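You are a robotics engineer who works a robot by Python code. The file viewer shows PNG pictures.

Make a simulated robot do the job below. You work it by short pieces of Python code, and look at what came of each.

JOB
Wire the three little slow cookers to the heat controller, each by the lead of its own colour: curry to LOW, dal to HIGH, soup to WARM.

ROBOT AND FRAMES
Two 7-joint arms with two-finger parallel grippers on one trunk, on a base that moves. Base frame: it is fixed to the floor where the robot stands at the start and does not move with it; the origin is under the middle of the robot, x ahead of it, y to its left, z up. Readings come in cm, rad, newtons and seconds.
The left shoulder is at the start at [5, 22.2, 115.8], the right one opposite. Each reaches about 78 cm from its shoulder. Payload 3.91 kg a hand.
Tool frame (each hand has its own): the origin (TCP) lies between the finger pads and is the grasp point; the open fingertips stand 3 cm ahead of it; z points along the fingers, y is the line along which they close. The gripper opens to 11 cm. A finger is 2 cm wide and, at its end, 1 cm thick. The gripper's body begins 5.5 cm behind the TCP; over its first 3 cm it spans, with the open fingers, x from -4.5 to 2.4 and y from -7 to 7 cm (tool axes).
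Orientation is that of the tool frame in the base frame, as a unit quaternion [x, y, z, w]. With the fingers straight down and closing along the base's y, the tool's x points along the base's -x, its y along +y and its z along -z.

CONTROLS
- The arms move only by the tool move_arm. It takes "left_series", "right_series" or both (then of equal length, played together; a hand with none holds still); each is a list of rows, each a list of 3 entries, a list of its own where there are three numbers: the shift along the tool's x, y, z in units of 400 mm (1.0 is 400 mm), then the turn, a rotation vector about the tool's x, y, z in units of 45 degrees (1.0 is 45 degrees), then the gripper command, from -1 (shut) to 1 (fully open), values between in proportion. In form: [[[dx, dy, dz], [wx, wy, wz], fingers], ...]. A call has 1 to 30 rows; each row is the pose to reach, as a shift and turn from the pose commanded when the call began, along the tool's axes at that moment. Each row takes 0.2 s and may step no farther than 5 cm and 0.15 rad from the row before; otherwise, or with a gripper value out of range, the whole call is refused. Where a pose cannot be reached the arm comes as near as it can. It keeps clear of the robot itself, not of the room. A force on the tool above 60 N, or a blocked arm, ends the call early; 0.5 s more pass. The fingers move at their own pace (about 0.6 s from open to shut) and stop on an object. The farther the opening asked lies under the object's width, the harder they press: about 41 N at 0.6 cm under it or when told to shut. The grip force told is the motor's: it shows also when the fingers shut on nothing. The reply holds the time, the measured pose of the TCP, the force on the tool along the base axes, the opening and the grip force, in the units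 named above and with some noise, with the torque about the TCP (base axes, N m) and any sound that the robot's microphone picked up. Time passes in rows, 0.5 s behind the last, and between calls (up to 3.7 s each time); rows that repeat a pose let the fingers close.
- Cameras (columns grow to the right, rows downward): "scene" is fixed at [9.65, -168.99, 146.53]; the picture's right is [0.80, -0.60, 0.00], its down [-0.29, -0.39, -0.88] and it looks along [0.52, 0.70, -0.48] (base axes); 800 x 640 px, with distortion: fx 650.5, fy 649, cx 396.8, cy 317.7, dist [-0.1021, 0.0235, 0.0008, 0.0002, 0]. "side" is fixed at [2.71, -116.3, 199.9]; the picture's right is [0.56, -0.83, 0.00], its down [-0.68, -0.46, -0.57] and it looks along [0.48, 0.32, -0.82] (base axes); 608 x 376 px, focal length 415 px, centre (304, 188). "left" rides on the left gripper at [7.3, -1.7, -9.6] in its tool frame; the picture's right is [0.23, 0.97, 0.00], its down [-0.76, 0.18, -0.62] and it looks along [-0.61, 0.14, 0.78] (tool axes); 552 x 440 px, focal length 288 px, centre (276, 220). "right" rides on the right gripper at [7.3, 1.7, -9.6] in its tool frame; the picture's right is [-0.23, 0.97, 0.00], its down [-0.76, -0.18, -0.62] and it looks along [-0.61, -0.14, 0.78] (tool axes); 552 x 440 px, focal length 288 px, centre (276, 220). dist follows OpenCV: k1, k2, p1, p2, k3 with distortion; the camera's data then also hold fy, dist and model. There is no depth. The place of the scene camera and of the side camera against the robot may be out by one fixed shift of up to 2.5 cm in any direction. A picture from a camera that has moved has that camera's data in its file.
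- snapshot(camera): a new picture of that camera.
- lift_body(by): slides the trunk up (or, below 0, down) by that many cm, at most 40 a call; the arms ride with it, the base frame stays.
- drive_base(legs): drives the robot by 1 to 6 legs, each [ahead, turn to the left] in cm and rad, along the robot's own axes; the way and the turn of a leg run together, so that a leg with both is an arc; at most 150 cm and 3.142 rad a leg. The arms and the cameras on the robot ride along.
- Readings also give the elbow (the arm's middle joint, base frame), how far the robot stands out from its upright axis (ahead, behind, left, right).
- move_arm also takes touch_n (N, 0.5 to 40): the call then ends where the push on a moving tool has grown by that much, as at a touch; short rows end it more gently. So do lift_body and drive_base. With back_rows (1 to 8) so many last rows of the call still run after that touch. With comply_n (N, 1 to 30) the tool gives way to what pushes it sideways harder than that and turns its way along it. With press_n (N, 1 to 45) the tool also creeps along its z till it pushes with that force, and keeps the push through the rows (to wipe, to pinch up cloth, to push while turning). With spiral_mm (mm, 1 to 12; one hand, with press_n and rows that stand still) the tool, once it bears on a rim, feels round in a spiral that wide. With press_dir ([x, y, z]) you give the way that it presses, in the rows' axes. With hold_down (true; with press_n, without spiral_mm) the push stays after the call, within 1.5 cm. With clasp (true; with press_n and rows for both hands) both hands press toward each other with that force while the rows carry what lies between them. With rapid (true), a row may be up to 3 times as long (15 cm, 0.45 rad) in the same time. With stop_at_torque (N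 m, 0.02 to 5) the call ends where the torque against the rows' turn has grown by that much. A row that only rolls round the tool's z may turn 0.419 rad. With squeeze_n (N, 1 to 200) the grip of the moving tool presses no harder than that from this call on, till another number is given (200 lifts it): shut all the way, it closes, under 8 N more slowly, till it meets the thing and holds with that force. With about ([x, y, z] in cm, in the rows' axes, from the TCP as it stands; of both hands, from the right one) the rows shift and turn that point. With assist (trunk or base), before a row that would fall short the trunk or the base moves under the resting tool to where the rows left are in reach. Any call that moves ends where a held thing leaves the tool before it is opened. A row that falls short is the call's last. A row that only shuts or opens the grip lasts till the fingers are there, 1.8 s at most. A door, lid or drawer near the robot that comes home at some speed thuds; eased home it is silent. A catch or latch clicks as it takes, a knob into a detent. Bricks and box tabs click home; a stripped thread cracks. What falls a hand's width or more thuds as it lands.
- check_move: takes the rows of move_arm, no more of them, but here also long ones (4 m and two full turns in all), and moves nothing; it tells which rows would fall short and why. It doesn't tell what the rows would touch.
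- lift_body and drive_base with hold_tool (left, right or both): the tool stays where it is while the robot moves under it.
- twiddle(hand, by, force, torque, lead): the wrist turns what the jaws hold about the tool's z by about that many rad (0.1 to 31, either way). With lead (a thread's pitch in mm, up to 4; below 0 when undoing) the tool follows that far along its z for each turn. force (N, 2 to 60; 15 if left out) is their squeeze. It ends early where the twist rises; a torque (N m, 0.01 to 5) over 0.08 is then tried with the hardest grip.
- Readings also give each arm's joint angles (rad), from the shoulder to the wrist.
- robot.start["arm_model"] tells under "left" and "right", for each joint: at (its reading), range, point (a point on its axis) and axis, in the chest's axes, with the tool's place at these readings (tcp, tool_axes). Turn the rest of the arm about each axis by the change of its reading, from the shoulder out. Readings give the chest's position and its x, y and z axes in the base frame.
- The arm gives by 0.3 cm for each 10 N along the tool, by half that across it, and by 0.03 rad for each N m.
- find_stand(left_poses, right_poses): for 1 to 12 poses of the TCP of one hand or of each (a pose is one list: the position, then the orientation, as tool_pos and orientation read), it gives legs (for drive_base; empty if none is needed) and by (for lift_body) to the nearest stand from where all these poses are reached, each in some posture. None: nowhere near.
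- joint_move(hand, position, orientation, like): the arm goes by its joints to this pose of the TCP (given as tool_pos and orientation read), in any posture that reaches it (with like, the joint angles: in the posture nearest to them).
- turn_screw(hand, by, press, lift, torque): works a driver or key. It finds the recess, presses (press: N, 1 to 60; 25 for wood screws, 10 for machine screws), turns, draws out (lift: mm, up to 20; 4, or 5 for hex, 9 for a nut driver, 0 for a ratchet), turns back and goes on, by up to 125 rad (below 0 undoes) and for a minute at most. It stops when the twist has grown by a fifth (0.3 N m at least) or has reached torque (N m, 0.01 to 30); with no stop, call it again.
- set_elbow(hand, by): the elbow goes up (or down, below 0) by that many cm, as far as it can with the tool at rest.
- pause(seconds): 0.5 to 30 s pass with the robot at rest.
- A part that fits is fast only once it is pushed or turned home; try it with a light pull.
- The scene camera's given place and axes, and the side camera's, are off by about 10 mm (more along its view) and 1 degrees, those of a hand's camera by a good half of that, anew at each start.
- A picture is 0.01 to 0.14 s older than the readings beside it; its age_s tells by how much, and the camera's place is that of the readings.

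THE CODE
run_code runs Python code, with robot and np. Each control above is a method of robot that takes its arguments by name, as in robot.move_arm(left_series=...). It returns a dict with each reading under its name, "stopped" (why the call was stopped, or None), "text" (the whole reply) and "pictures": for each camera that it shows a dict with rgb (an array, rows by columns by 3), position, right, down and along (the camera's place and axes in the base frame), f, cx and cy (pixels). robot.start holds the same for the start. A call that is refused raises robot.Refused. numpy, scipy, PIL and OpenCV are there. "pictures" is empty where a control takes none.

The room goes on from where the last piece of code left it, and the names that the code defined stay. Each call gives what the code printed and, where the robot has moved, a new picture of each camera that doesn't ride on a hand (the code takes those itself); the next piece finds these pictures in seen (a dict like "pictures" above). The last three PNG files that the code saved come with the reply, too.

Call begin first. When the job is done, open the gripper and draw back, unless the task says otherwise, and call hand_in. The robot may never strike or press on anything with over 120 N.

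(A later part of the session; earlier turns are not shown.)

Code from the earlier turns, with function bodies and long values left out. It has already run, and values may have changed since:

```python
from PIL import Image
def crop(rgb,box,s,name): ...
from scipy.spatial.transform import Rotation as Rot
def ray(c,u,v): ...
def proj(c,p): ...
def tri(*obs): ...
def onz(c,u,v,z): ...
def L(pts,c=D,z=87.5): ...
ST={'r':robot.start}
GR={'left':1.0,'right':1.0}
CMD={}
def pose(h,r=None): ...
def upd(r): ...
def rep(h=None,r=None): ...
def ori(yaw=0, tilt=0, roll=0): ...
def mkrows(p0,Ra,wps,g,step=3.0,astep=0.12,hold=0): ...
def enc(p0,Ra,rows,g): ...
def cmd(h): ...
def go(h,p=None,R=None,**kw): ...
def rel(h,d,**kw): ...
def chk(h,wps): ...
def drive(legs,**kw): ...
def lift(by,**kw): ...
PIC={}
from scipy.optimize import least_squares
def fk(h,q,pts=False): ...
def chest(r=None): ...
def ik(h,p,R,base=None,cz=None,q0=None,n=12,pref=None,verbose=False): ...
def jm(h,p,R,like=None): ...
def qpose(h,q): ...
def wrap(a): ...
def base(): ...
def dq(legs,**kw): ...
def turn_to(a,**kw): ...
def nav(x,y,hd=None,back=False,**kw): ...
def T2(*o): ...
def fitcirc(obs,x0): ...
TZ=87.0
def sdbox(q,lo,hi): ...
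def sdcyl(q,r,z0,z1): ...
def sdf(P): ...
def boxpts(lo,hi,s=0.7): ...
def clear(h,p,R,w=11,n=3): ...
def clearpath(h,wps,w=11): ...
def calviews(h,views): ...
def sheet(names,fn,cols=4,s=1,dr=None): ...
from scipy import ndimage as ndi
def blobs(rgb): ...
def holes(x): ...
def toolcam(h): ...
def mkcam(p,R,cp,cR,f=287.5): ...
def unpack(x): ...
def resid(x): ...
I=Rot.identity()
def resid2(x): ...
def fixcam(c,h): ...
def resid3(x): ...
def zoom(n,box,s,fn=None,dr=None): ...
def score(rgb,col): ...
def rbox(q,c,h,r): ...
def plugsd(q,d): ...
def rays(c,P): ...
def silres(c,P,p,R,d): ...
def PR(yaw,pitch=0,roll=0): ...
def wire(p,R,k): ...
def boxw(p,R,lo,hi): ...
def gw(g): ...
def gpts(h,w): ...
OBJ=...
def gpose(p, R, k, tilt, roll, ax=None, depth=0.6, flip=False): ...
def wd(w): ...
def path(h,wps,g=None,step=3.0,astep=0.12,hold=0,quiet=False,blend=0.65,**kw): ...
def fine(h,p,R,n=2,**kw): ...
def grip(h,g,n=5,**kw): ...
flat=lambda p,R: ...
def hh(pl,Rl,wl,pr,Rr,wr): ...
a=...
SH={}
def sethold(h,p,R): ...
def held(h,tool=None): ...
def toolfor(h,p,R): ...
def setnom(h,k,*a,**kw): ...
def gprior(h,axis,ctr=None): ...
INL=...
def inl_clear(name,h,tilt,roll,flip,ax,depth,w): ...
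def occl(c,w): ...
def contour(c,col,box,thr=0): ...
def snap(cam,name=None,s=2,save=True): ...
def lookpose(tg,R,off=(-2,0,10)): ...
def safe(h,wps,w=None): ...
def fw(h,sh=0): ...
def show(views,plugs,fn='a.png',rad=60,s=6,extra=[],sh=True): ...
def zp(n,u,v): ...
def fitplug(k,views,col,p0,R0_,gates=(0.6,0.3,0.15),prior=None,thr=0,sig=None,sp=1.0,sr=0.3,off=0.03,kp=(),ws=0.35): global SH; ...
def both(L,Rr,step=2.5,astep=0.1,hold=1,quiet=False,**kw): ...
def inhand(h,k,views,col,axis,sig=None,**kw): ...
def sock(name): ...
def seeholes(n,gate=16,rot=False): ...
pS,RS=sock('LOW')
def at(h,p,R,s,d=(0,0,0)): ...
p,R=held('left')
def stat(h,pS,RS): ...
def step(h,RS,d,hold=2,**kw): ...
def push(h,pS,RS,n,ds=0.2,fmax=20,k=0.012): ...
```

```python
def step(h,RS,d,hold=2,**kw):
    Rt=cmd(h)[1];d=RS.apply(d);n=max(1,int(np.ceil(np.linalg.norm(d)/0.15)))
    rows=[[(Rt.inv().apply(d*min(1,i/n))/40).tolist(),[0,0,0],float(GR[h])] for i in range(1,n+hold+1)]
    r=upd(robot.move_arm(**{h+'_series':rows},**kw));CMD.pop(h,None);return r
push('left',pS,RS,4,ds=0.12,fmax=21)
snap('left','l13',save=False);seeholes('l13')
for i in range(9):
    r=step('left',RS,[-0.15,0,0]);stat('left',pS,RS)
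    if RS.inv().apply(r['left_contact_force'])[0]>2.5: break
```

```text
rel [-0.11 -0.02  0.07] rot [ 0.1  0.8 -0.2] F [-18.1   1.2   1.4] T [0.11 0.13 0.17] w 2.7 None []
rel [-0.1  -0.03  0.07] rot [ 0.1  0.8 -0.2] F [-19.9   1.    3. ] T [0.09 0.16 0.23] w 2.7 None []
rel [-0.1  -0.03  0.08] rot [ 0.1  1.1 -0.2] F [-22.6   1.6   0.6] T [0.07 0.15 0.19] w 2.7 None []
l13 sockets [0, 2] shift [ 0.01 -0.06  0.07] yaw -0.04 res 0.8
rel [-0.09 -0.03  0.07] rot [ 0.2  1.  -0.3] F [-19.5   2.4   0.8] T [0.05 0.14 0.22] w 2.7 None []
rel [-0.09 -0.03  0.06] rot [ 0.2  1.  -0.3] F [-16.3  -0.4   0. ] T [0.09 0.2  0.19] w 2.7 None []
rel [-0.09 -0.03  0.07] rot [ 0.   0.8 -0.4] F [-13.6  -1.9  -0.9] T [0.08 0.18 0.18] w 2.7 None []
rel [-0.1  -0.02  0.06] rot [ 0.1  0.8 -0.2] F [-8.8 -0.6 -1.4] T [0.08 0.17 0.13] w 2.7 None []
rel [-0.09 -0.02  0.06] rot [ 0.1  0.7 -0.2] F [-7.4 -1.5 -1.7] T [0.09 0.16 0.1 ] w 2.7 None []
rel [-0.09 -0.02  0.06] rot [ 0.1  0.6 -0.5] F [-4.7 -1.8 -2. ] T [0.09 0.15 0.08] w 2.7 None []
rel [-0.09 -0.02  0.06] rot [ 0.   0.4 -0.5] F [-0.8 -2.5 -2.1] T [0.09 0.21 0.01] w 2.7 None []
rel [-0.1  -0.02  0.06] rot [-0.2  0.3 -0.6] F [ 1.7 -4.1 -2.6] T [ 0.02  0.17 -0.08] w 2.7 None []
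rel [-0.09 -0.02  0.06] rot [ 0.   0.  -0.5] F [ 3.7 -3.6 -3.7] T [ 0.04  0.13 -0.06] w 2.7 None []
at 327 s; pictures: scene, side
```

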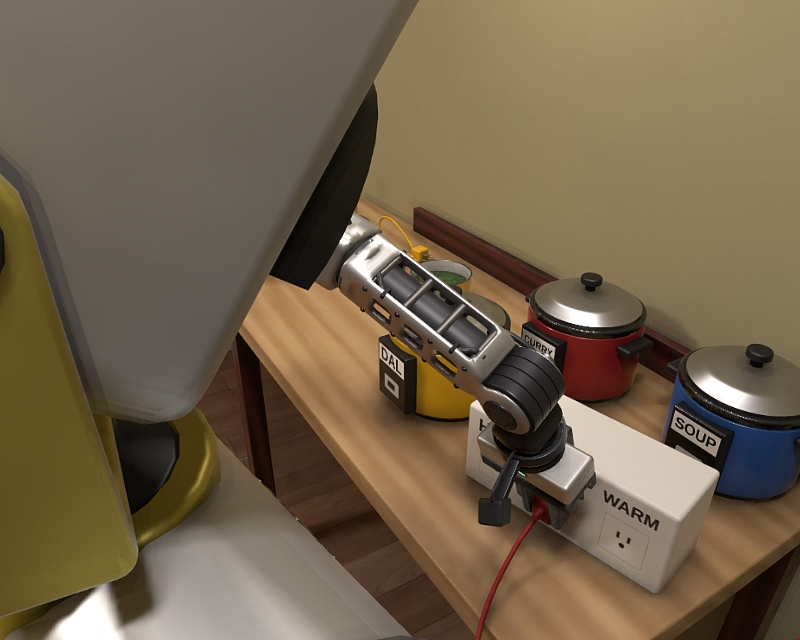

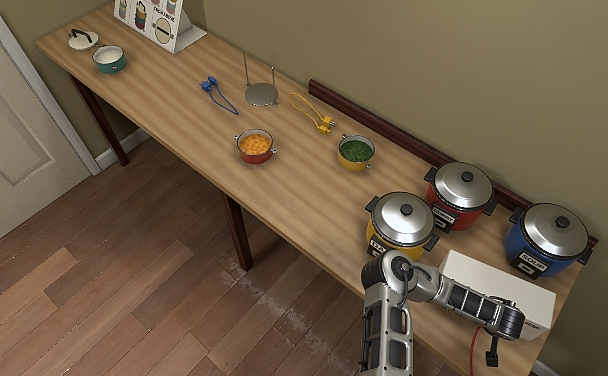

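```python
def unload(h,RS,pS,n=3):
    for i in range(n):
        F=np.array(ST['r'][h+'_contact_force'])
        if np.linalg.norm(F)<1.8: break
        step(h,I,np.clip(F*0.03,-0.3,0.3))
    stat(h,pS,RS)
def release(h,w,back=6):
    GR[h]=wd(w);r=upd(robot.move_arm(**{h+'_series':[[[0,0,0],[0,0,0],float(GR[h])]]*4}));CMD.pop(h,None)
    p,R=cmd(h);return go(h,p-R.apply([0,0,back]),R,step=0.6,touch_n=5,hold=1)
unload('left',RS,pS)
release('left',4.4)
snap('left','l14')
```

```text
rel [-0.15 -0.    0.02] rot [ 0.1  0.  -0.3] F [ 2.2 -2.3 -0.1] T [ 0.11 -0.02  0.01] w 2.7 None []
left p [  52.62 -135.59   99.44] x [-0.93 -0.1  -0.36] z [ 0.36  0.04 -0.93] F [0.5, -0.1, 0.0] T [-0.02, 0.03, 0.0] w 4.41 g 0.0
  t 332.9 stopped None base [7.41, -148.23, 0.065] chest [7.4, -147.87, 124.22]
   ["left joints allow a turn about the tool's z of: [4.712, -1.571]"]
at 333 s; pictures: scene, side, l14.png
```

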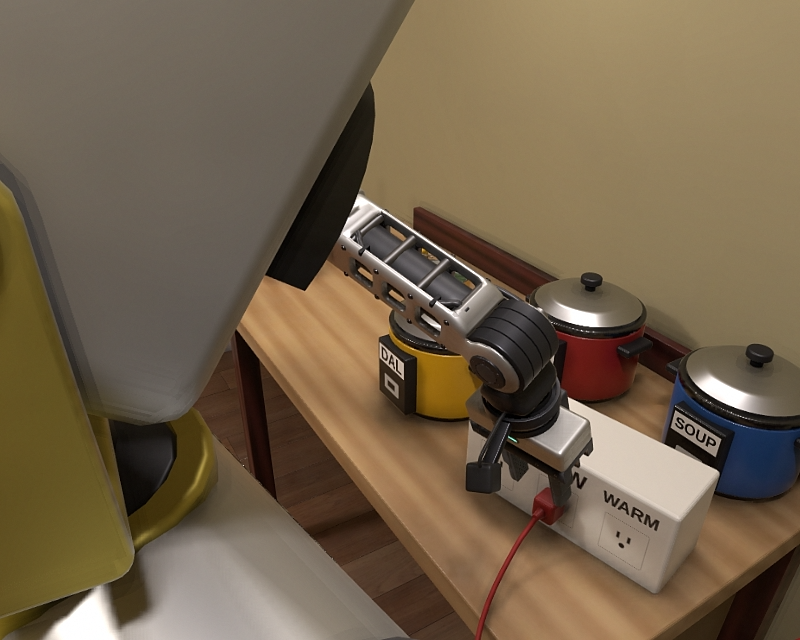

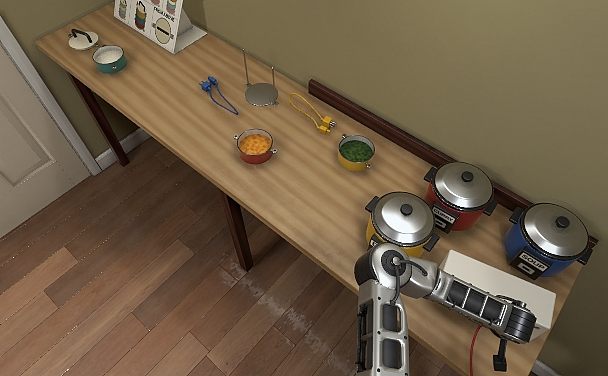

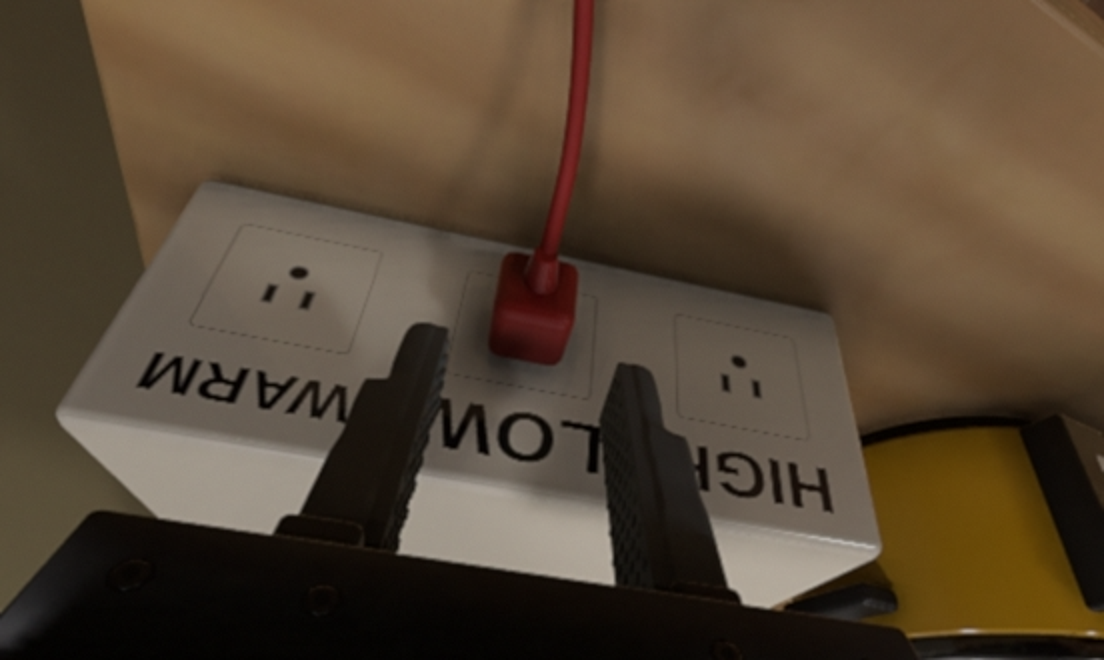

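```python
path('left',[([47,-133,106],ori(0,15)),([42,-116,118],ori(0,5))],g=1,quiet=True)
path('right',[([42,-163,122],ori(0,5)),([44,-158,132],ori(0,10))],quiet=True,step=2)
rep()
turn_to(0.7);rep('right')
snap('side','sd',save=False)
```

```text
left p [  42.09 -116.16  117.84] x [-1.   -0.   -0.09] z [ 0.09  0.   -1.  ] F [-1.1, -0.7, 0.8] T [0.03, 0.0, 0.0] w 10.96 g 0.1
right p [  43.82 -158.05  131.84] x [-0.98  0.   -0.18] z [ 0.18  0.   -0.98] F [0.1, 0.1, -0.6] T [0.01, -0.01, -0.01] w 1.58 g 41.1
  t 338.9 stopped None base [7.41, -148.23, 0.065] chest [7.4, -147.86, 124.26]
   ["right joints allow a turn about the tool's z of: [2.094, -4.363]"]
right p [  42.73 -134.25  131.85] x [-0.79 -0.58 -0.18] z [ 0.14  0.11 -0.98] F [-0.3, -0.2, -1.3] T [0.01, 0.01, 0.0] w 1.58 g 41.4
  t 341.4 stopped None base [7.31, -147.99, 0.701] chest [7.39, -147.84, 124.26]
at 341 s; pictures: scene, side
```

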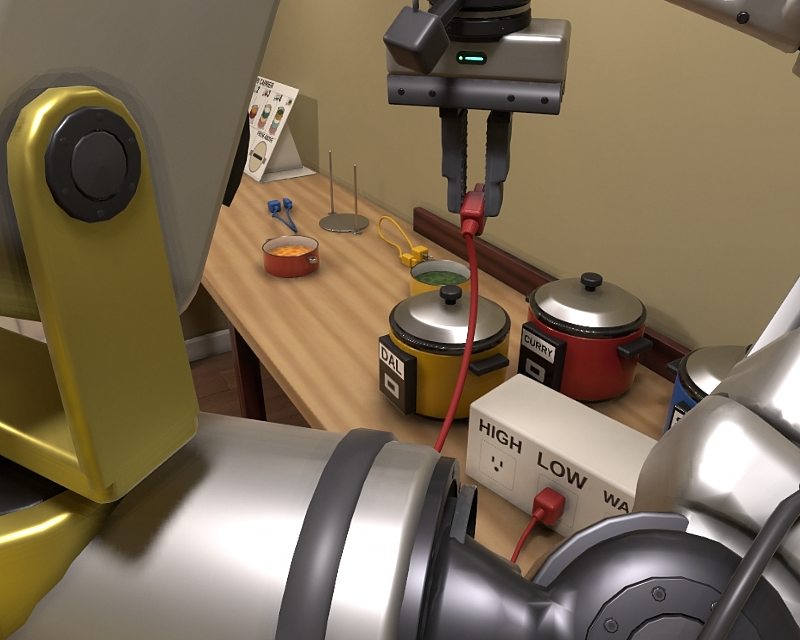

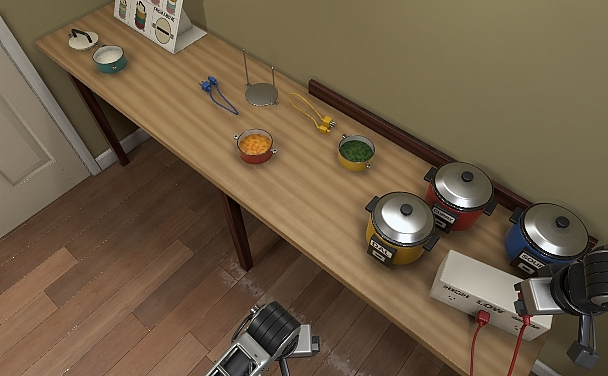

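```python
c=PIC['l7']
print('corner',onz(c,225/2,44/2,87),'edge',onz(c,1104/2,200/2,87))
for z in(84,70,50): print(z,onz(c,328/2,38/2,z),onz(c,402/2,50/2,z))
c=PIC['f1'];print([onz(c,u/2,v/2,z) for u,v,z in((915,245,83),(946,205,83))])
print(ST['r']['stands out'])
```

```text
corner [  41.72 -149.31   87.  ] edge [ 50.93 -76.93  87.  ]
84 [  42.1  -142.36   84.  ] [  42.74 -136.54   84.  ]
70 [  46.96 -148.05   70.  ] [  47.78 -140.66   70.  ]
50 [  53.91 -156.19   50.  ] [  54.97 -146.54   50.  ]
[array([  42.67, -140.23,   83.  ]), array([  40.37, -124.93,   83.  ])]
[40.6, 29.3, 56.1, 44.1]
at 341 s; pictures: none, as the robot has not moved
```

```python
def rb(x,y,z):
    b=base();return np.r_[b[:2]+Rot.from_euler('z',b[2]).apply([x,y,0])[:2],z]
hd=np.degrees(base()[2])
go('right',rb(33,-33,128),ori(hd-15,12),step=2)
turn_to(1.65);dq([[21,0]]);rep('right')
turn_to(0.1);dq([[14,0]]);rep()
```

```text
right p [  53.89 -151.92  128.13] x [-0.89 -0.41 -0.21] z [ 0.19  0.09 -0.98] F [0.5, 0.8, -1.3] T [0.0, -0.03, 0.0] w 1.58 g 40.9
  t 345.3 stopped None base [7.31, -147.99, 0.701] chest [7.41, -147.84, 124.25]
   ["right joints allow a turn about the tool's z of: [1.92, -4.014]"]
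right p [ 36.13 -91.05 128.26] x [-0.17 -0.96 -0.21] z [ 0.04  0.2  -0.98] F [-0.1, 0.1, -0.5] T [0.03, -0.01, 0.01] w 1.58 g 40.7
  t 350.2 stopped None base [5.66, -126.61, 1.654] chest [5.77, -126.58, 124.3]
left p [ 53.57 -92.8  117.85] x [-1.   -0.03 -0.08] z [ 0.08  0.   -1.  ] F [0.0, 0.1, 0.0] T [0.01, 0.05, -0.03] w 10.96 g 0.0
right p [  55.01 -155.44  128.1 ] x [-0.96  0.17 -0.21] z [ 0.21 -0.04 -0.98] F [-0.3, -0.3, -1.2] T [-0.01, 0.02, 0.01] w 1.58 g 40.9
  t 356.3 stopped None base [19.52, -125.17, 0.086] chest [19.57, -125.34, 124.23]
at 356 s; pictures: scene, side
```

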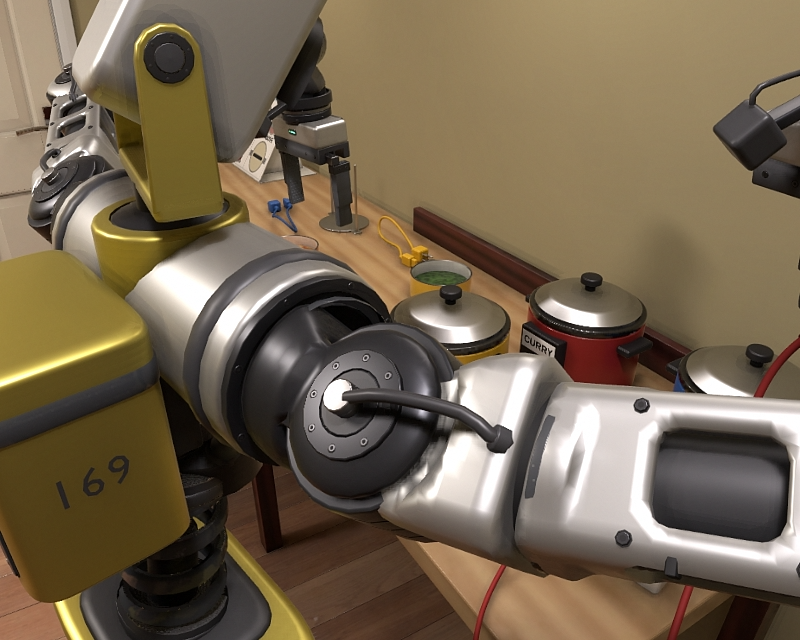

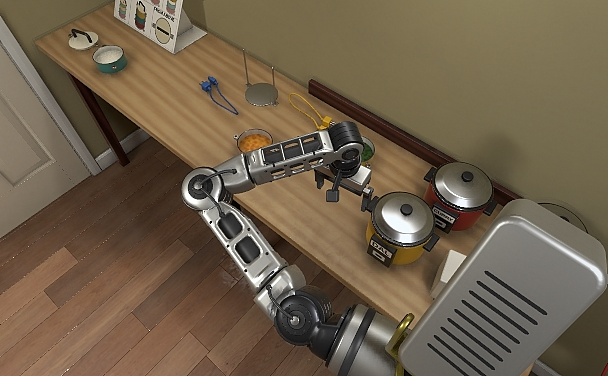

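```python
PD=np.array([0.78,0.4,1.7,1.1,3.3,2.6,5.7]) # hole hw,hh, frame hw,hh, label hw,z0,z1
def pedges(d):
    E=[]
    def rect(hw,z0,z1,sgn,m,n=6):
        for t in np.linspace(-1,1,n):
            y=t*(hw-m);z=(z0+z1)/2+t*((z1-z0)/2-m)
            E.extend([([0,y,z0],[0,0,-1],sgn),([0,y,z1],[0,0,1],sgn),([0,hw,z],[0,1,0],sgn),([0,-hw,z],[0,-1,0],sgn)])
    rect(d[0],-d[1],d[1],1,0.18,4);rect(d[2],-d[3],d[3],-1,0.4);rect(d[4],d[5],d[6],-1,0.3,8)
    return np.array([e[0] for e in E],float),np.array([e[1] for e in E],float),np.array([e[2] for e in E])
def fitpanel(views,p0,yaw0,dims=False,searches=(5,3,2,1.5),sig=0.1,fixz=None,syaw=10):
    nv=len(views);x=np.r_[p0,yaw0,np.zeros(3*nv),PD]
    def geo(x,i):
        E,N,S=pedges(x[-7:]);R=PR(x[3]);return x[:3]+x[4+3*i:7+3*i]+R.apply(E),R.apply(N),S
    for sr in searches:
        M=[]
        for i,n in enumerate(views):
            c=PIC[n];g=np.asarray(c['rgb'],float).mean(2);E,N,S=geo(x,i);q=proj(c,E)
            tq=proj(c,E+0.05*np.cross(N,PR(x[3]).apply([1,0,0])))-q;tq/=np.linalg.norm(tq,axis=1,keepdims=True);nq=np.c_[-tq[:,1],tq[:,0]]
            nq*=np.sign(((proj(c,E+0.05*N)-q)*nq).sum(1))[:,None]
            ts=np.arange(-sr,sr+.01,0.1);pts=q[:,None]+ts[None,:,None]*nq[:,None]
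            f=lambda P:ndi.map_coordinates(g,[P[...,1]-0.5,P[...,0]-0.5],order=3,mode='nearest')
            gr=(f(pts+0.5*nq[:,None])-f(pts-0.5*nq[:,None]))*S[:,None];j=gr.argmax(1)
            ok=(gr.max(1)>5)&(j>0)&(j<len(ts)-1)&(q[:,0]>3)&(q[:,0]<549)&(q[:,1]>3)&(q[:,1]<437)
            if 'hands' in c: ok&=occl(c,0)[np.clip(q[:,1]*2,0,879).astype(int),np.clip(q[:,0]*2,0,1103).astype(int)]==0
            M.append((ok,(q+ts[j][:,None]*nq)[ok],nq[ok]))
        def res(x):
            r=[((proj(PIC[n],geo(x,i)[0])[M[i][0]]-M[i][1])*M[i][2]).sum(1)/0.4 for i,n in enumerate(views)]
            r=np.concatenate(r);r=np.sign(r)*np.sqrt(np.log1p(r*r))
            return np.r_[r,x[4:-7]/np.repeat(sig*np.ones(nv),3),(x[-7:]-PD)/(0.5 if dims else 0.002),(x[:3]-p0)/1.0,(x[3]-yaw0)/syaw,[] if fixz is None else (x[2]-fixz)/0.05]
        o=least_squares(res,x);x=o.x
    print(views,'p',x[:3].round(2),'yaw',x[3].round(2),'n',[int(m[0].sum()) for m in M],'cost',round(o.cost,1),'dims',x[-7:].round(2) if dims else '','sh',x[4:-7].round(2))
    global SH;SH={n:x[4+3*i:7+3*i] for i,n in enumerate(views)}
    return x[:3],x[3],x[-7:]
def pwire(p,yaw):
    R=PR(yaw);S=[]
    for hw,z0,z1 in((PD[0],-PD[1],PD[1]),(PD[2],-PD[3],PD[3]),(PD[4],PD[5],PD[6])):
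        V=R.apply([[0,hw,z0],[0,hw,z1],[0,-hw,z1],[0,-hw,z0]])+p;S+=[(V[i],V[(i+1)%4]) for i in range(4)]
    return S
def showpanel(views,p,yaw,fn='a.png',rad=55,s=5):
    ims=[]
    for n in views:
        q=np.clip(proj(PIC[n],p+[0,0,2]).round().astype(int),rad,[552-rad,440-rad]);ims.append(zoom(n,(q[0]-rad,q[1]-rad,q[0]+rad,q[1]+rad),s,dr=[(pwire(p+SH.get(n,0),yaw),(0,255,0))]))
    Image.fromarray(np.hstack(ims)).save(fn)
c=PIC['cl11'];pd_,yd_=INL['dal']
def onplane(c,u,v,p,yaw):
    o_,d=ray(c,u,v);n=PR(yaw).apply([1,0,0]);return PR(yaw).inv().apply(o_+d*((p-o_)@n)/(d@n)-p)
for u,v in((518,775),(621,793),(616,838),(512,819),(352,917),(730,985),(678,770),(449,845)): print(onplane(c,(u+480)/4,(v-40)/4,pd_,yd_))
SH={};showpanel(['cl8','cl9','cl10','cl11'],pd_,yd_,rad=65,s=3)
```

```text
[ 0.   -0.58 -0.24]
[-0.    1.36 -0.29]
[-0.    1.38  0.64]
[ 0.   -0.55  0.66]
[-0.   -2.96  3.04]
[0.   3.76 3.08]
[-0.    2.39 -1.01]
[ 0.   -1.57  1.39]
at 356 s; pictures: a.png
```

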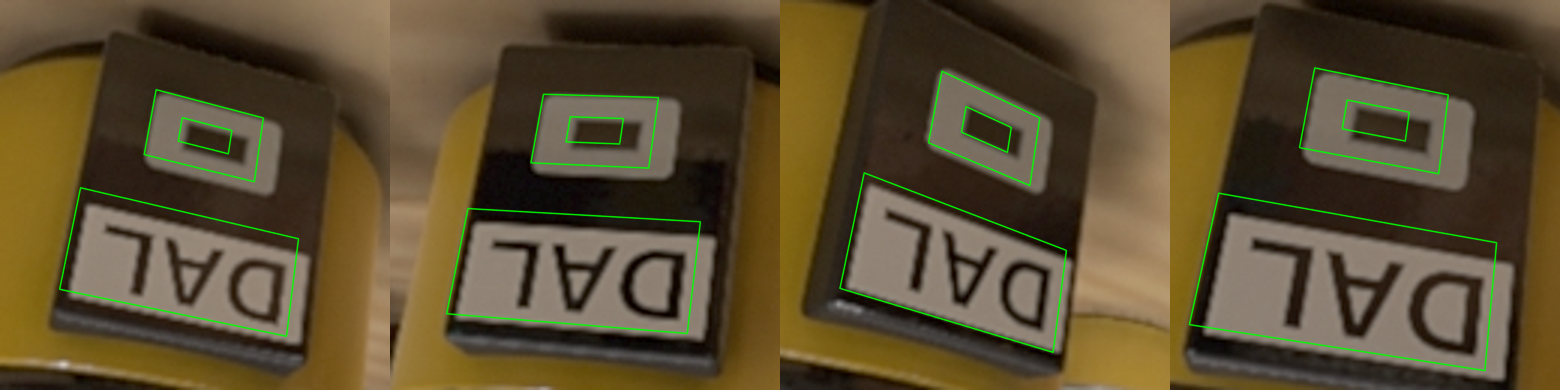

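```python
PD=np.array([0.96,0.45,1.97,1.2,3.35,2.85,5.7])
pd_,yd_,PD=fitpanel(['cl8','cl9','cl10','cl11'],INL['dal'][0]+[0,0.4,0.2],-6,dims=True,searches=(3,2,1.5))
INL['dal']=(pd_,yd_);showpanel(['cl8','cl9','cl10','cl11'],pd_,yd_,'b.png',rad=65,s=3)
tg=INL['curry'][0]+[0,0,2]
for i,(R,off) in enumerate(((ori(10,5),(-5,0,16)),(ori(45,5),(-5,0,14)),(ori(20,18),(-7,0,17)))):
    wp=[lookpose(tg,R,off)];s=safe('left',wp);print(wp[0][0],s)
    if s[0][0]>1.5 and s[1][0]>3: path('left',wp,hold=1,quiet=True);snap('left',f'k{i}',save=False)
sheet([n for n in('k0','k1','k2') if n in PIC],'a.png',3)
```

```text
['cl8', 'cl9', 'cl10', 'cl11'] p [  56.88 -104.96   91.34] yaw -6.67 n [72, 72, 72, 72] cost 18.2 dims [0.95 0.44 2.02 1.25 3.4  2.89 5.72] sh [-0.03  0.02  0.06 -0.01 -0.05  0.02  0.   -0.04 -0.14  0.04  0.06  0.06]
[  70.22 -115.96  108.8 ] ((1.88, 'fing', 'dal'), (30.57, 'wrist', 'body'))
[  72.12 -119.23  106.81] ((2.55, 'fing', 'dal'), (26.47, 'cam', 'fing'))
[  65.31 -118.92  107.3 ] ((2.28, 'fing', 'dal'), (24.29, 'wrist', 'body'))
at 364 s; pictures: scene, side, b.png, a.png
```

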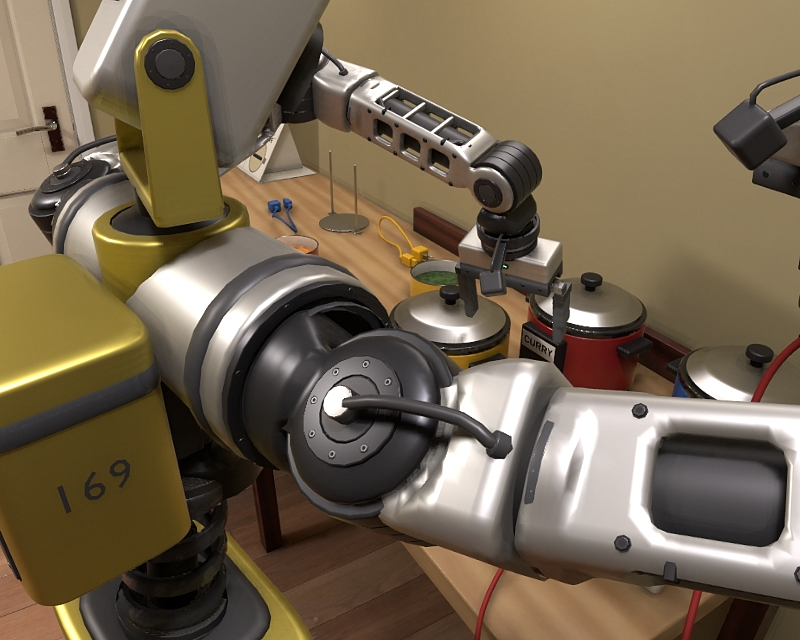

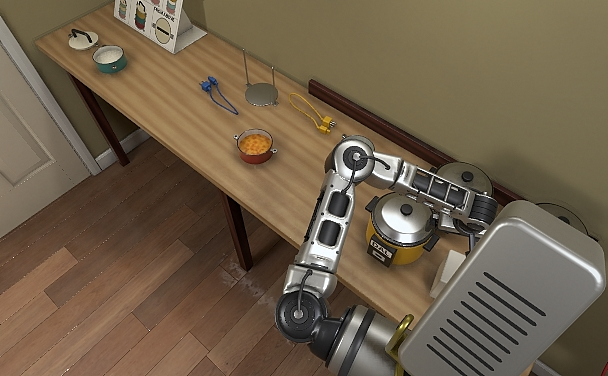

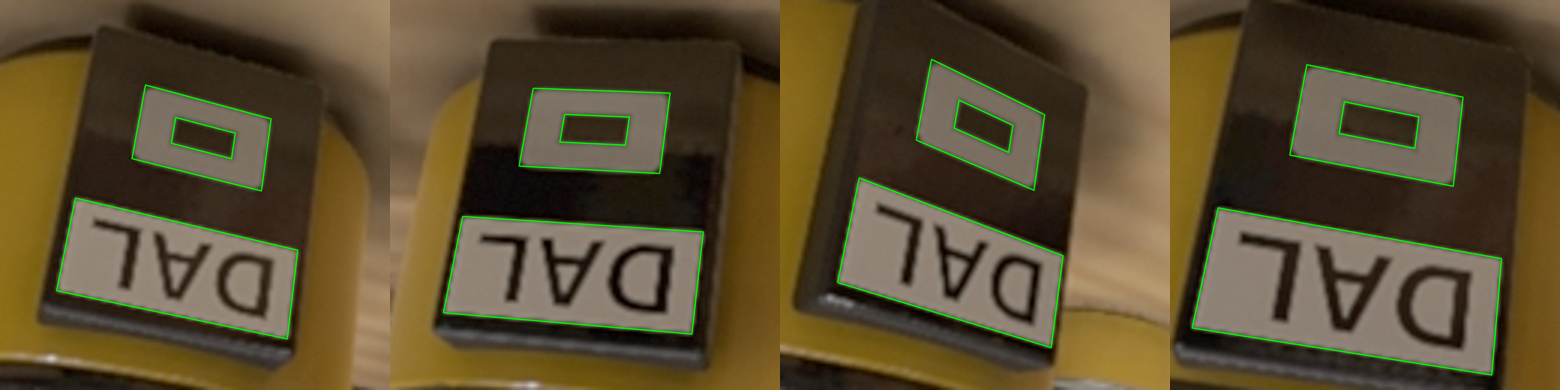

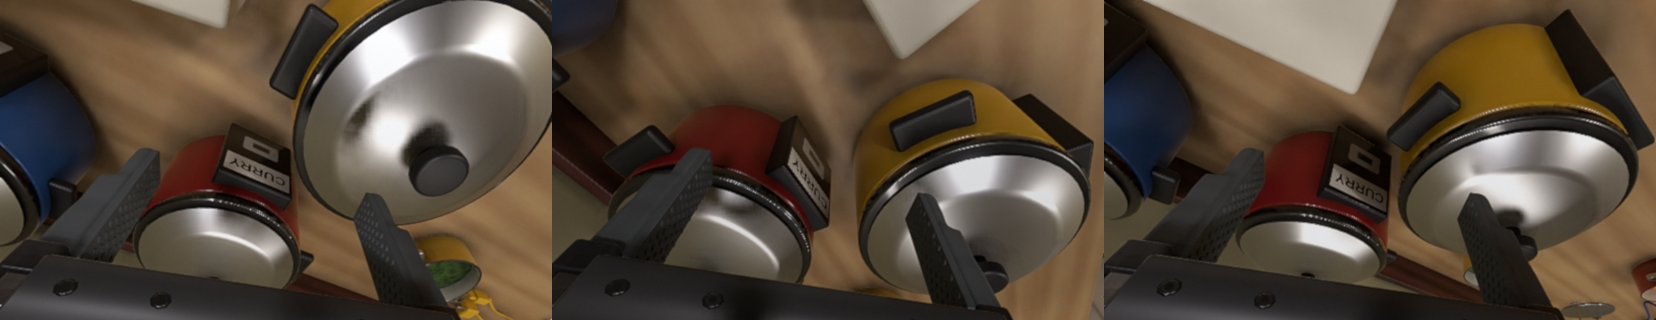

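```python
pc_,yc_,_=fitpanel(['k0','k1','k2','s1','s4'],INL['curry'][0],-4.5,searches=(3,2,1.5),fixz=91.34);INL['curry']=(pc_,yc_)
showpanel(['k0','k1','k2','s1','s4'],pc_,yc_,'b.png',rad=45,s=4)
pu_,yu_,_=fitpanel(['s1','s4'],INL['soup'][0],-5,searches=(3,2,1.5),fixz=91.34);INL['soup']=(pu_,yu_)
def circ(c,r,z): 
    V=[np.r_[c+r*np.array([np.cos(a),np.sin(a)]),z] for a in np.linspace(0,2*np.pi,49)];return list(zip(V[:-1],V[1:]))
def cookers(D0=9.9):
    for n in INL: OBJ[n]=dict(c=(INL[n][0]+PR(INL[n][1]).apply([D0,0,0]))[:2],yaw=INL[n][1])
cookers()
def cw():
    S=[]
    for n in INL:
        c=OBJ[n]['c'];S+=circ(c,8.5,98.6)+circ(c,8.0,100.1)+circ(c,5.8,101.6)+circ(c,1.5,104.2)
        S+=boxw(np.r_[c,TZ],PR(OBJ[n]['yaw']),[-2.7,-10.8,9.8],[2.7,-8.4,10.9])
    return [(S,(0,255,0))]
print(OBJ)
Image.fromarray(np.hstack([zoom('k1',(130,40,552,320),2,dr=cw()),zoom('k2',(130,0,552,280),2,dr=cw())])).save('a.png')
Image.fromarray(np.hstack([zoom('s6',(80,80,502,320),2,dr=cw()),zoom('cl5',(130,80,552,320),2,dr=cw())])).save('c.png')
```

```text
['k0', 'k1', 'k2', 's1', 's4'] p [  76.42 -114.81   91.38] yaw -4.43 n [72, 71, 72, 56, 72] cost 49.4 dims  sh [-0.1  -0.04 -0.02 -0.04  0.02 -0.01  0.03 -0.06  0.02  0.04  0.06  0.16  0.06  0.02  0.03]
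['s1', 's4'] p [  76.24 -140.53   91.39] yaw -6.6 n [72, 60] cost 21.6 dims  sh [ 0.01  0.06  0.12 -0.01 -0.06  0.07]
{'ctl': {'c': array([  62.4, -134.5]), 'yaw': 6.7}, 'dal': {'c': array([  66.71, -106.11]), 'yaw': np.float64(-6.6698738370448245)}, 'curry': {'c': array([  86.29, -115.57]), 'yaw': np.float64(-4.429978228549425)}, 'soup': {'c': array([  86.07, -141.67]), 'yaw': np.float64(-6.604877292427099)}}
at 364 s; pictures: b.png, a.png, c.png
```

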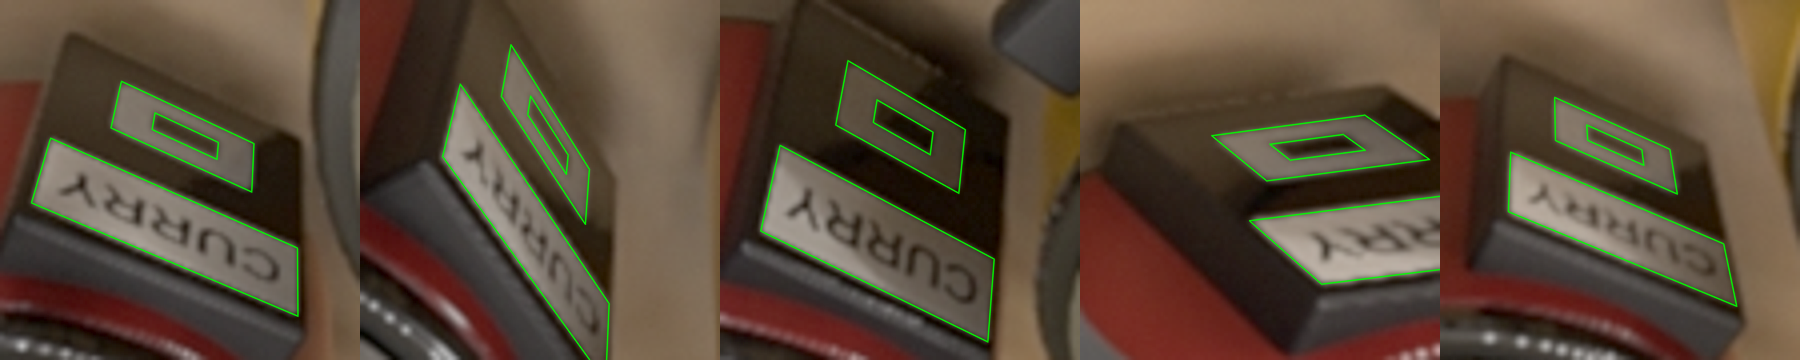

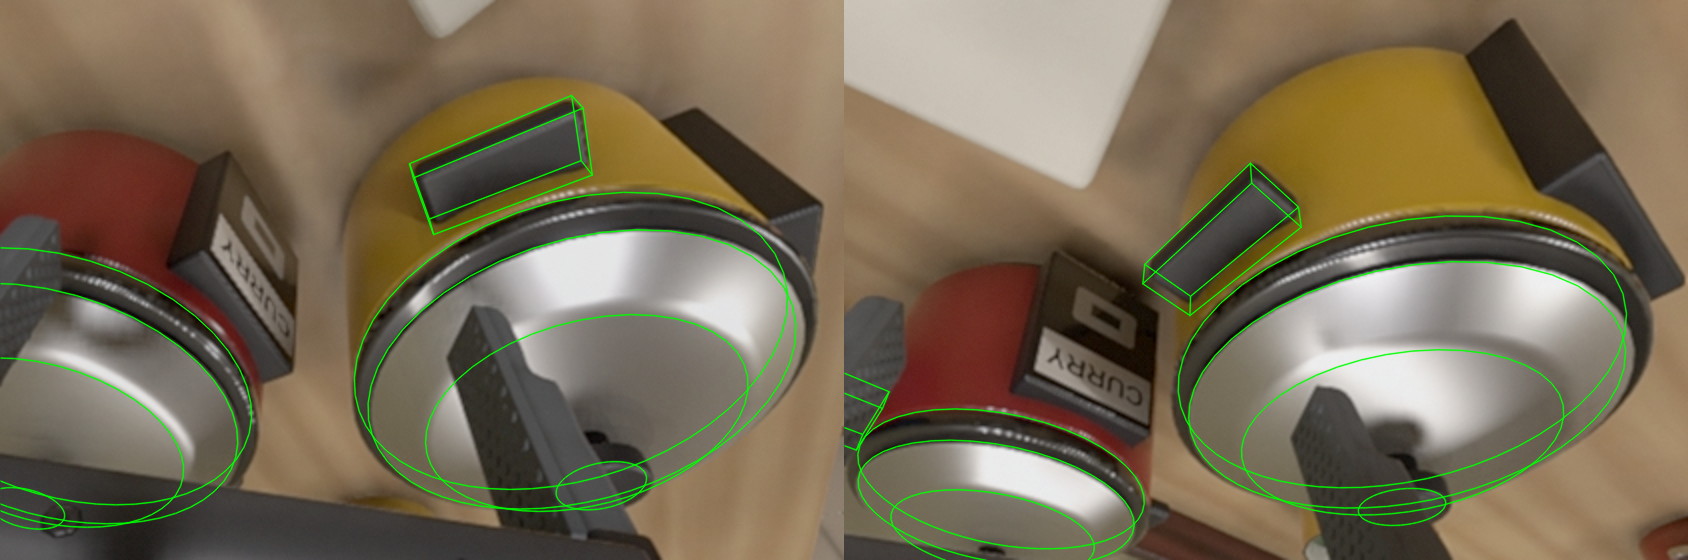

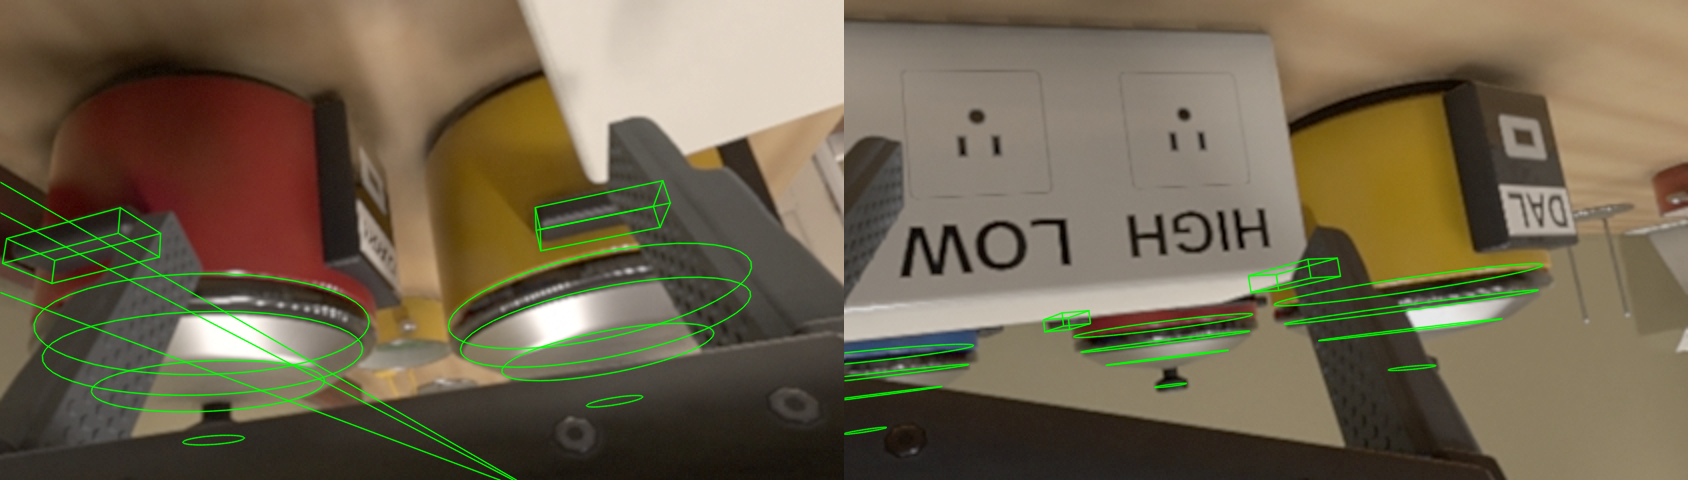

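```python
def raydist(n,u,v,c):
    o_,d=ray(PIC[n],u,v);e=d[:2]/np.linalg.norm(d[:2]);w=c-o_[:2];return round(abs(e[0]*w[1]-e[1]*w[0]),2),round(o_[2]+d[2]*(w@e)/np.linalg.norm(d[:2]),1)
cookers(9.75)
print([raydist('k1',130+345/2,40+240/2,OBJ['dal']['c']),raydist('s6',80+427/2,80+160/2,OBJ['dal']['c']),raydist('s6',80+440/2,80+260/2,OBJ['dal']['c']),raydist('s6',80+46/2,80+180/2,OBJ['curry']['c']),raydist('s5',650/2,350/2,OBJ['dal']['c']),raydist('s2',572/2,420/2,OBJ['curry']['c'])])
def sdf(P):
    out={}
    edge=55.2+0.088*P[:,1]
    d=np.stack([edge-P[:,0],P[:,2]-TZ],1);out['table']=np.linalg.norm(np.maximum(d,0),axis=1)+np.minimum(d.max(1),0)
    for n,o in OBJ.items():
        q=Rot.from_euler('z',-o['yaw'],degrees=True).apply(P-np.r_[o['c'],TZ])
        if n=='ctl': out[n]=sdbox(q,[-4.9,-13.5,0],[5.0,13.5,11.25])
        else:
            r=np.linalg.norm(q[:,:2],axis=1);cone=np.maximum(sdcyl(q,8.0,0,15.0),((r-8.0)*0.563+(q[:,2]-13.1)*0.826))
            out[n]=np.min([sdcyl(q,8.65,0,11.6),sdcyl(q,8.5,0,12.9),cone,sdcyl(q,1.6,0,17.4),sdbox(q,[-9.75,-3.7,1.1],[-7,3.7,10.6]),sdbox(q,[-2.7,-10.8,9.8],[2.7,10.8,10.95])],0)
    for n,c in (('rbowl',[71,-50.3]),('ybowl',[88.8,-80.5])): out[n]=sdcyl(P-np.r_[c,TZ],7.5,0,5.5)
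    for n,c in (('rod1',[95.8,-27]),('rod2',[94.5,-41.3])): out[n]=sdcyl(P-np.r_[c,TZ],1.0,0,18.5)
    return out
res=[]
for flip in(False,True):
 for roll in(32,40,48):
  for tilt in(3,7,11,15,20):
   for ax in(-1.25,-1.7):
    for depth in(0.4,):
        b,f=inl_clear('curry','right',tilt,roll,flip,ax,depth,2.55);res.append((min(b[0],f[0]),flip,roll,tilt,ax,b,f))
for t in sorted(res,reverse=True)[:24]: print(t)
```

```text
[(np.float64(8.62), np.float64(86.4)), (np.float64(8.38), np.float64(86.5)), (np.float64(8.54), np.float64(94.1)), (np.float64(8.93), np.float64(90.8)), (np.float64(8.41), np.float64(86.1)), (np.float64(8.5), np.float64(88.8))]
(0.21, True, 48, 7, -1.25, (0.73, 'cam', 'curry'), (0.21, 'fing', 'curry'))
(0.21, True, 40, 7, -1.25, (0.43, 'cam', 'curry'), (0.21, 'fing', 'curry'))
(0.21, True, 32, 7, -1.25, (0.56, 'body', 'dal'), (0.21, 'fing', 'curry'))
(0.19, True, 40, 11, -1.25, (0.4, 'body', 'dal'), (0.19, 'fing', 'curry'))
(0.19, True, 32, 11, -1.25, (0.19, 'body', 'dal'), (0.19, 'fing', 'curry'))
(0.19, False, 40, 11, -1.25, (0.71, 'cam', 'ctl'), (0.19, 'fing', 'curry'))
(0.19, False, 32, 11, -1.25, (0.3, 'body', 'curry'), (0.19, 'fing', 'curry'))
(0.18, False, 40, 15, -1.25, (0.49, 'body', 'ctl'), (0.18, 'fing', 'curry'))
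(0.18, False, 32, 15, -1.25, (0.3, 'body', 'dal'), (0.18, 'fing', 'curry'))
(0.17, False, 40, 7, -1.25, (0.17, 'body', 'curry'), (0.21, 'fing', 'curry'))
(0.12, True, 48, 3, -1.7, (0.17, 'cam', 'curry'), (0.12, 'fing', 'dal'))
(0.11, True, 48, 7, -1.7, (0.35, 'body', 'ctl'), (0.11, 'fing', 'dal'))
(0.1, False, 48, 3, -1.7, (0.1, 'cam', 'ctl'), (0.12, 'fing', 'dal'))
(0.07, True, 48, 11, -1.25, (0.07, 'body', 'ctl'), (0.19, 'fing', 'curry'))
(-0.0, False, 40, 15, -1.7, (0.04, 'body', 'ctl'), (-0.0, 'fing', 'dal'))
(-0.01, True, 40, 11, -1.7, (0.06, 'body', 'ctl'), (-0.01, 'fing', 'dal'))
(-0.01, True, 40, 7, -1.7, (0.52, 'cam', 'curry'), (-0.01, 'fing', 'dal'))
(-0.01, False, 40, 11, -1.7, (0.73, 'cam', 'ctl'), (-0.01, 'fing', 'dal'))
(-0.01, False, 40, 7, -1.7, (0.56, 'body', 'curry'), (-0.01, 'fing', 'dal'))
(-0.02, False, 48, 3, -1.25, (-0.02, 'body', 'curry'), (0.23, 'fing', 'curry'))
(-0.05, False, 40, 3, -1.7, (-0.05, 'body', 'curry'), (-0.0, 'fing', 'dal'))
(-0.08, False, 32, 15, -1.7, (0.23, 'body', 'dal'), (-0.08, 'fing', 'dal'))
(-0.09, True, 32, 11, -1.7, (0.19, 'body', 'dal'), (-0.09, 'fing', 'dal'))
(-0.09, True, 32, 7, -1.7, (0.57, 'body', 'dal'), (-0.09, 'fing', 'dal'))
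at 364 s; pictures: none, as the robot has not moved
```

```python
PH=np.array([57,-127,117.])
ql=ST['r']['left_joint angles'];qr=ST['r']['right_joint angles'];print(ql,qr)
for yaw in(80,):
  for phi,mode in((80,1),(20,0),(-45,2)):
    R_=PR(yaw,-10,phi)
    if mode==1: a=toolfor('right',PH,R_)
    if mode==2: a=gpose(PH,R_,'s',12,36,ax=-1.4,depth=0.5)
    print('phi',phi)
    if mode: ik('right',*a,verbose=True,n=0,q0=qr)
    for fl in(False,True):
        b=gpose(PH,R_,'s',-90,-90,ax=0.9,depth=0.5,flip=fl);print(' flip',fl,hh(*b,1.8,*a,2.0 if mode==1 else 3.3)[:3] if mode else '');ik('left',*b,verbose=True,n=3)
```

```text
[1.916, 0.243, -1.923, 1.707, 1.553, -1.309, 1.712] [2.307, 1.272, -1.543, 2.018, 1.927, -2.018, 1.066]
phi 80
   0.0052 [ 2.14  0.46 -1.67  1.96  1.93 -1.55  0.18] elbow [  50.5  -156.61  138.63]
 flip False [(0.39, 'fing', 'fing'), (6.93, 'cam', 'body'), (7.13, 'fing', 'body')]
   0.0003 [ 1.01  0.63 -0.95  1.85 -0.88  0.97 -1.16] elbow [ 42.88 -84.67 111.58]
 flip True [(0.39, 'fing', 'fing'), (5.72, 'body', 'body'), (7.13, 'fing', 'body')]
   0.0008 [ 1.32  0.74 -1.36  1.85 -0.51  0.79  1.7 ] elbow [ 43.59 -82.23 118.61]
   0.0023 [ 0.78  0.44 -0.61  1.85 -1.16  1.21  2.14] elbow [ 42.09 -89.49 105.62]
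phi 20
 flip False 
   0.0018 [ 0.84  0.5  -0.7   1.85 -1.09  1.14 -2.08] elbow [ 42.31 -87.89 107.16]
   0.0163 [ 2.07  0.57 -2.33  1.85  0.6   0.82  2.91] elbow [ 44.65 -86.05 135.12]
 flip True 
   0.0003 [ 1.11  0.68 -1.08  1.85 -0.76  0.9   0.85] elbow [ 43.14 -83.53 113.99]
   0.0007 [ 1.49  0.76 -1.57  1.85 -0.29  0.74  0.49] elbow [ 43.88 -81.93 122.01]
   0.0011 [ 0.74  0.38 -0.55  1.85 -1.22  1.27  1.12] elbow [ 41.9  -90.96 104.45]
phi -45
   0.0038 [ 1.91  0.75 -1.46  2.17  1.76 -1.35  0.16] elbow [  49.59 -164.06  131.78]
 flip False [(0.77, 'fing', 'fing'), (6.5, 'fing', 'body'), (8.37, 'body', 'body')]
   0.0037 [ 1.7   0.74 -1.83  1.85  0.    0.72  2.26] elbow [ 44.2  -82.32 126.38]
   0.0211 [-1.12  2.54  0.88  1.85  0.51  0.79  1.85] elbow [ 44.6  -85.16 133.77]
 flip True [(0.77, 'fing', 'fing'), (6.5, 'fing', 'body'), (8.37, 'body', 'body')]
   0.0003 [ 1.05  0.66 -1.01  1.85 -0.83  0.94 -0.24] elbow [ 42.99 -84.13 112.62]
at 364 s; pictures: none, as the robot has not moved
```

```python
PH=np.array([57,-129,118.]);RH=PR(82,-8,82)
path('left',[([62,-112,116],ori(30,5)),([58,-108,120],ori(75,-30))],g=wd(2.0),quiet=True)
a=toolfor('right',PH,RH)
wp=[([56,-145,124],ori(35,5)),a];print(safe('right',wp));r=chk('right',wp)
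path('right',wp,step=2,astep=0.1,hold=1)
b=gpose(*held('right'),'s',-90,-90,ax=0.9,depth=0.5);pb=b[0]-b[1].apply([0,0,4])
wp=[(pb-b[1].apply([0,0,4]),b[1]),(pb,b[1])];print(safe('left',wp));r=chk('left',wp+[b])
```

```text
((19.63, 'fing', 'ctl'), (12.42, 'cam', 'wrist'))
every row is in reach
right p [  56.5  -129.9   121.28] x [-0.16 -0.99  0.01] z [ 0.13 -0.04 -0.99] F [-0.2, 0.1, -0.2] T [0.04, -0.02, -0.01] w 1.58 g 40.9
  t 371.0 stopped None base [19.5, -125.42, 0.083] chest [19.45, -125.32, 124.25]
   ["right joints allow a turn about the tool's z of: [3.491, -3.142]"]
((12.95, 'body', 'dal'), (4.33, 'fing', 'fing'))
every row is in reach
at 371 s; pictures: scene, side
```

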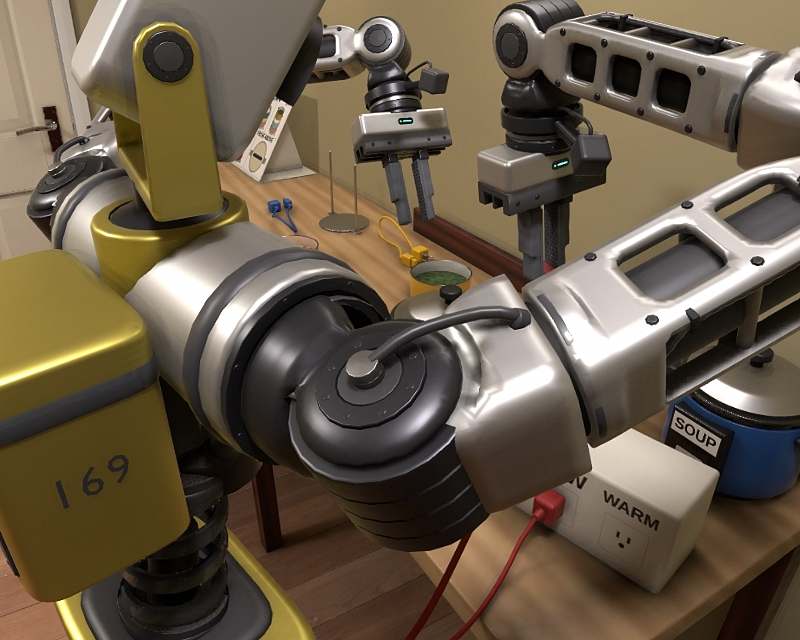

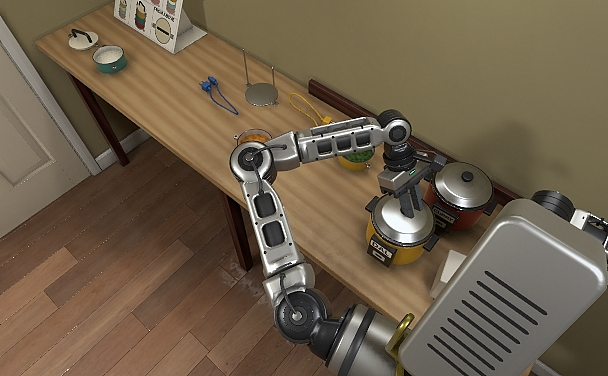

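```python
b2=gpose(*held('right'),'s',-90,-170,ax=0.9,depth=0.5)
wp=[(pb-b[1].apply([0,0,4]),b[1]),(b2[0]-b2[1].apply([0,0,4]),b2[1])];print(safe('left',wp));r=chk('left',wp)
path('left',wp,hold=1,quiet=True,g=wd(6));snap('left','n1')
go('left',pb,b[1],hold=1,quiet=True);snap('left','n2');snap('right','n3',save=False)
p_,R_=inhand('right','s',['n3','n1','n2'],'red',[0,0,1],sp=0.5,sr=0.15)
show(['n3','n1','n2'],[(p_,R_,'s')],rad=50,s=6)
```

```text
((11.72, 'body', 'dal'), (4.16, 'fing', 'fing'))
every row is in reach
s p [  57.07 -128.83  118.34] ypr [81.5 -6.5 82.2] n [119, 47, 10] mean/rms 0.011 0.055 shifts [-0.    0.   -0.   -0.03 -0.02  0.06 -0.02  0.01  0.01] kp []
  vs held: d [0.07 0.14 0.  ] rot [ 0.1 -0.2 -1.7]
at 379 s; pictures: scene, side, n1.png, n2.png, a.png
```

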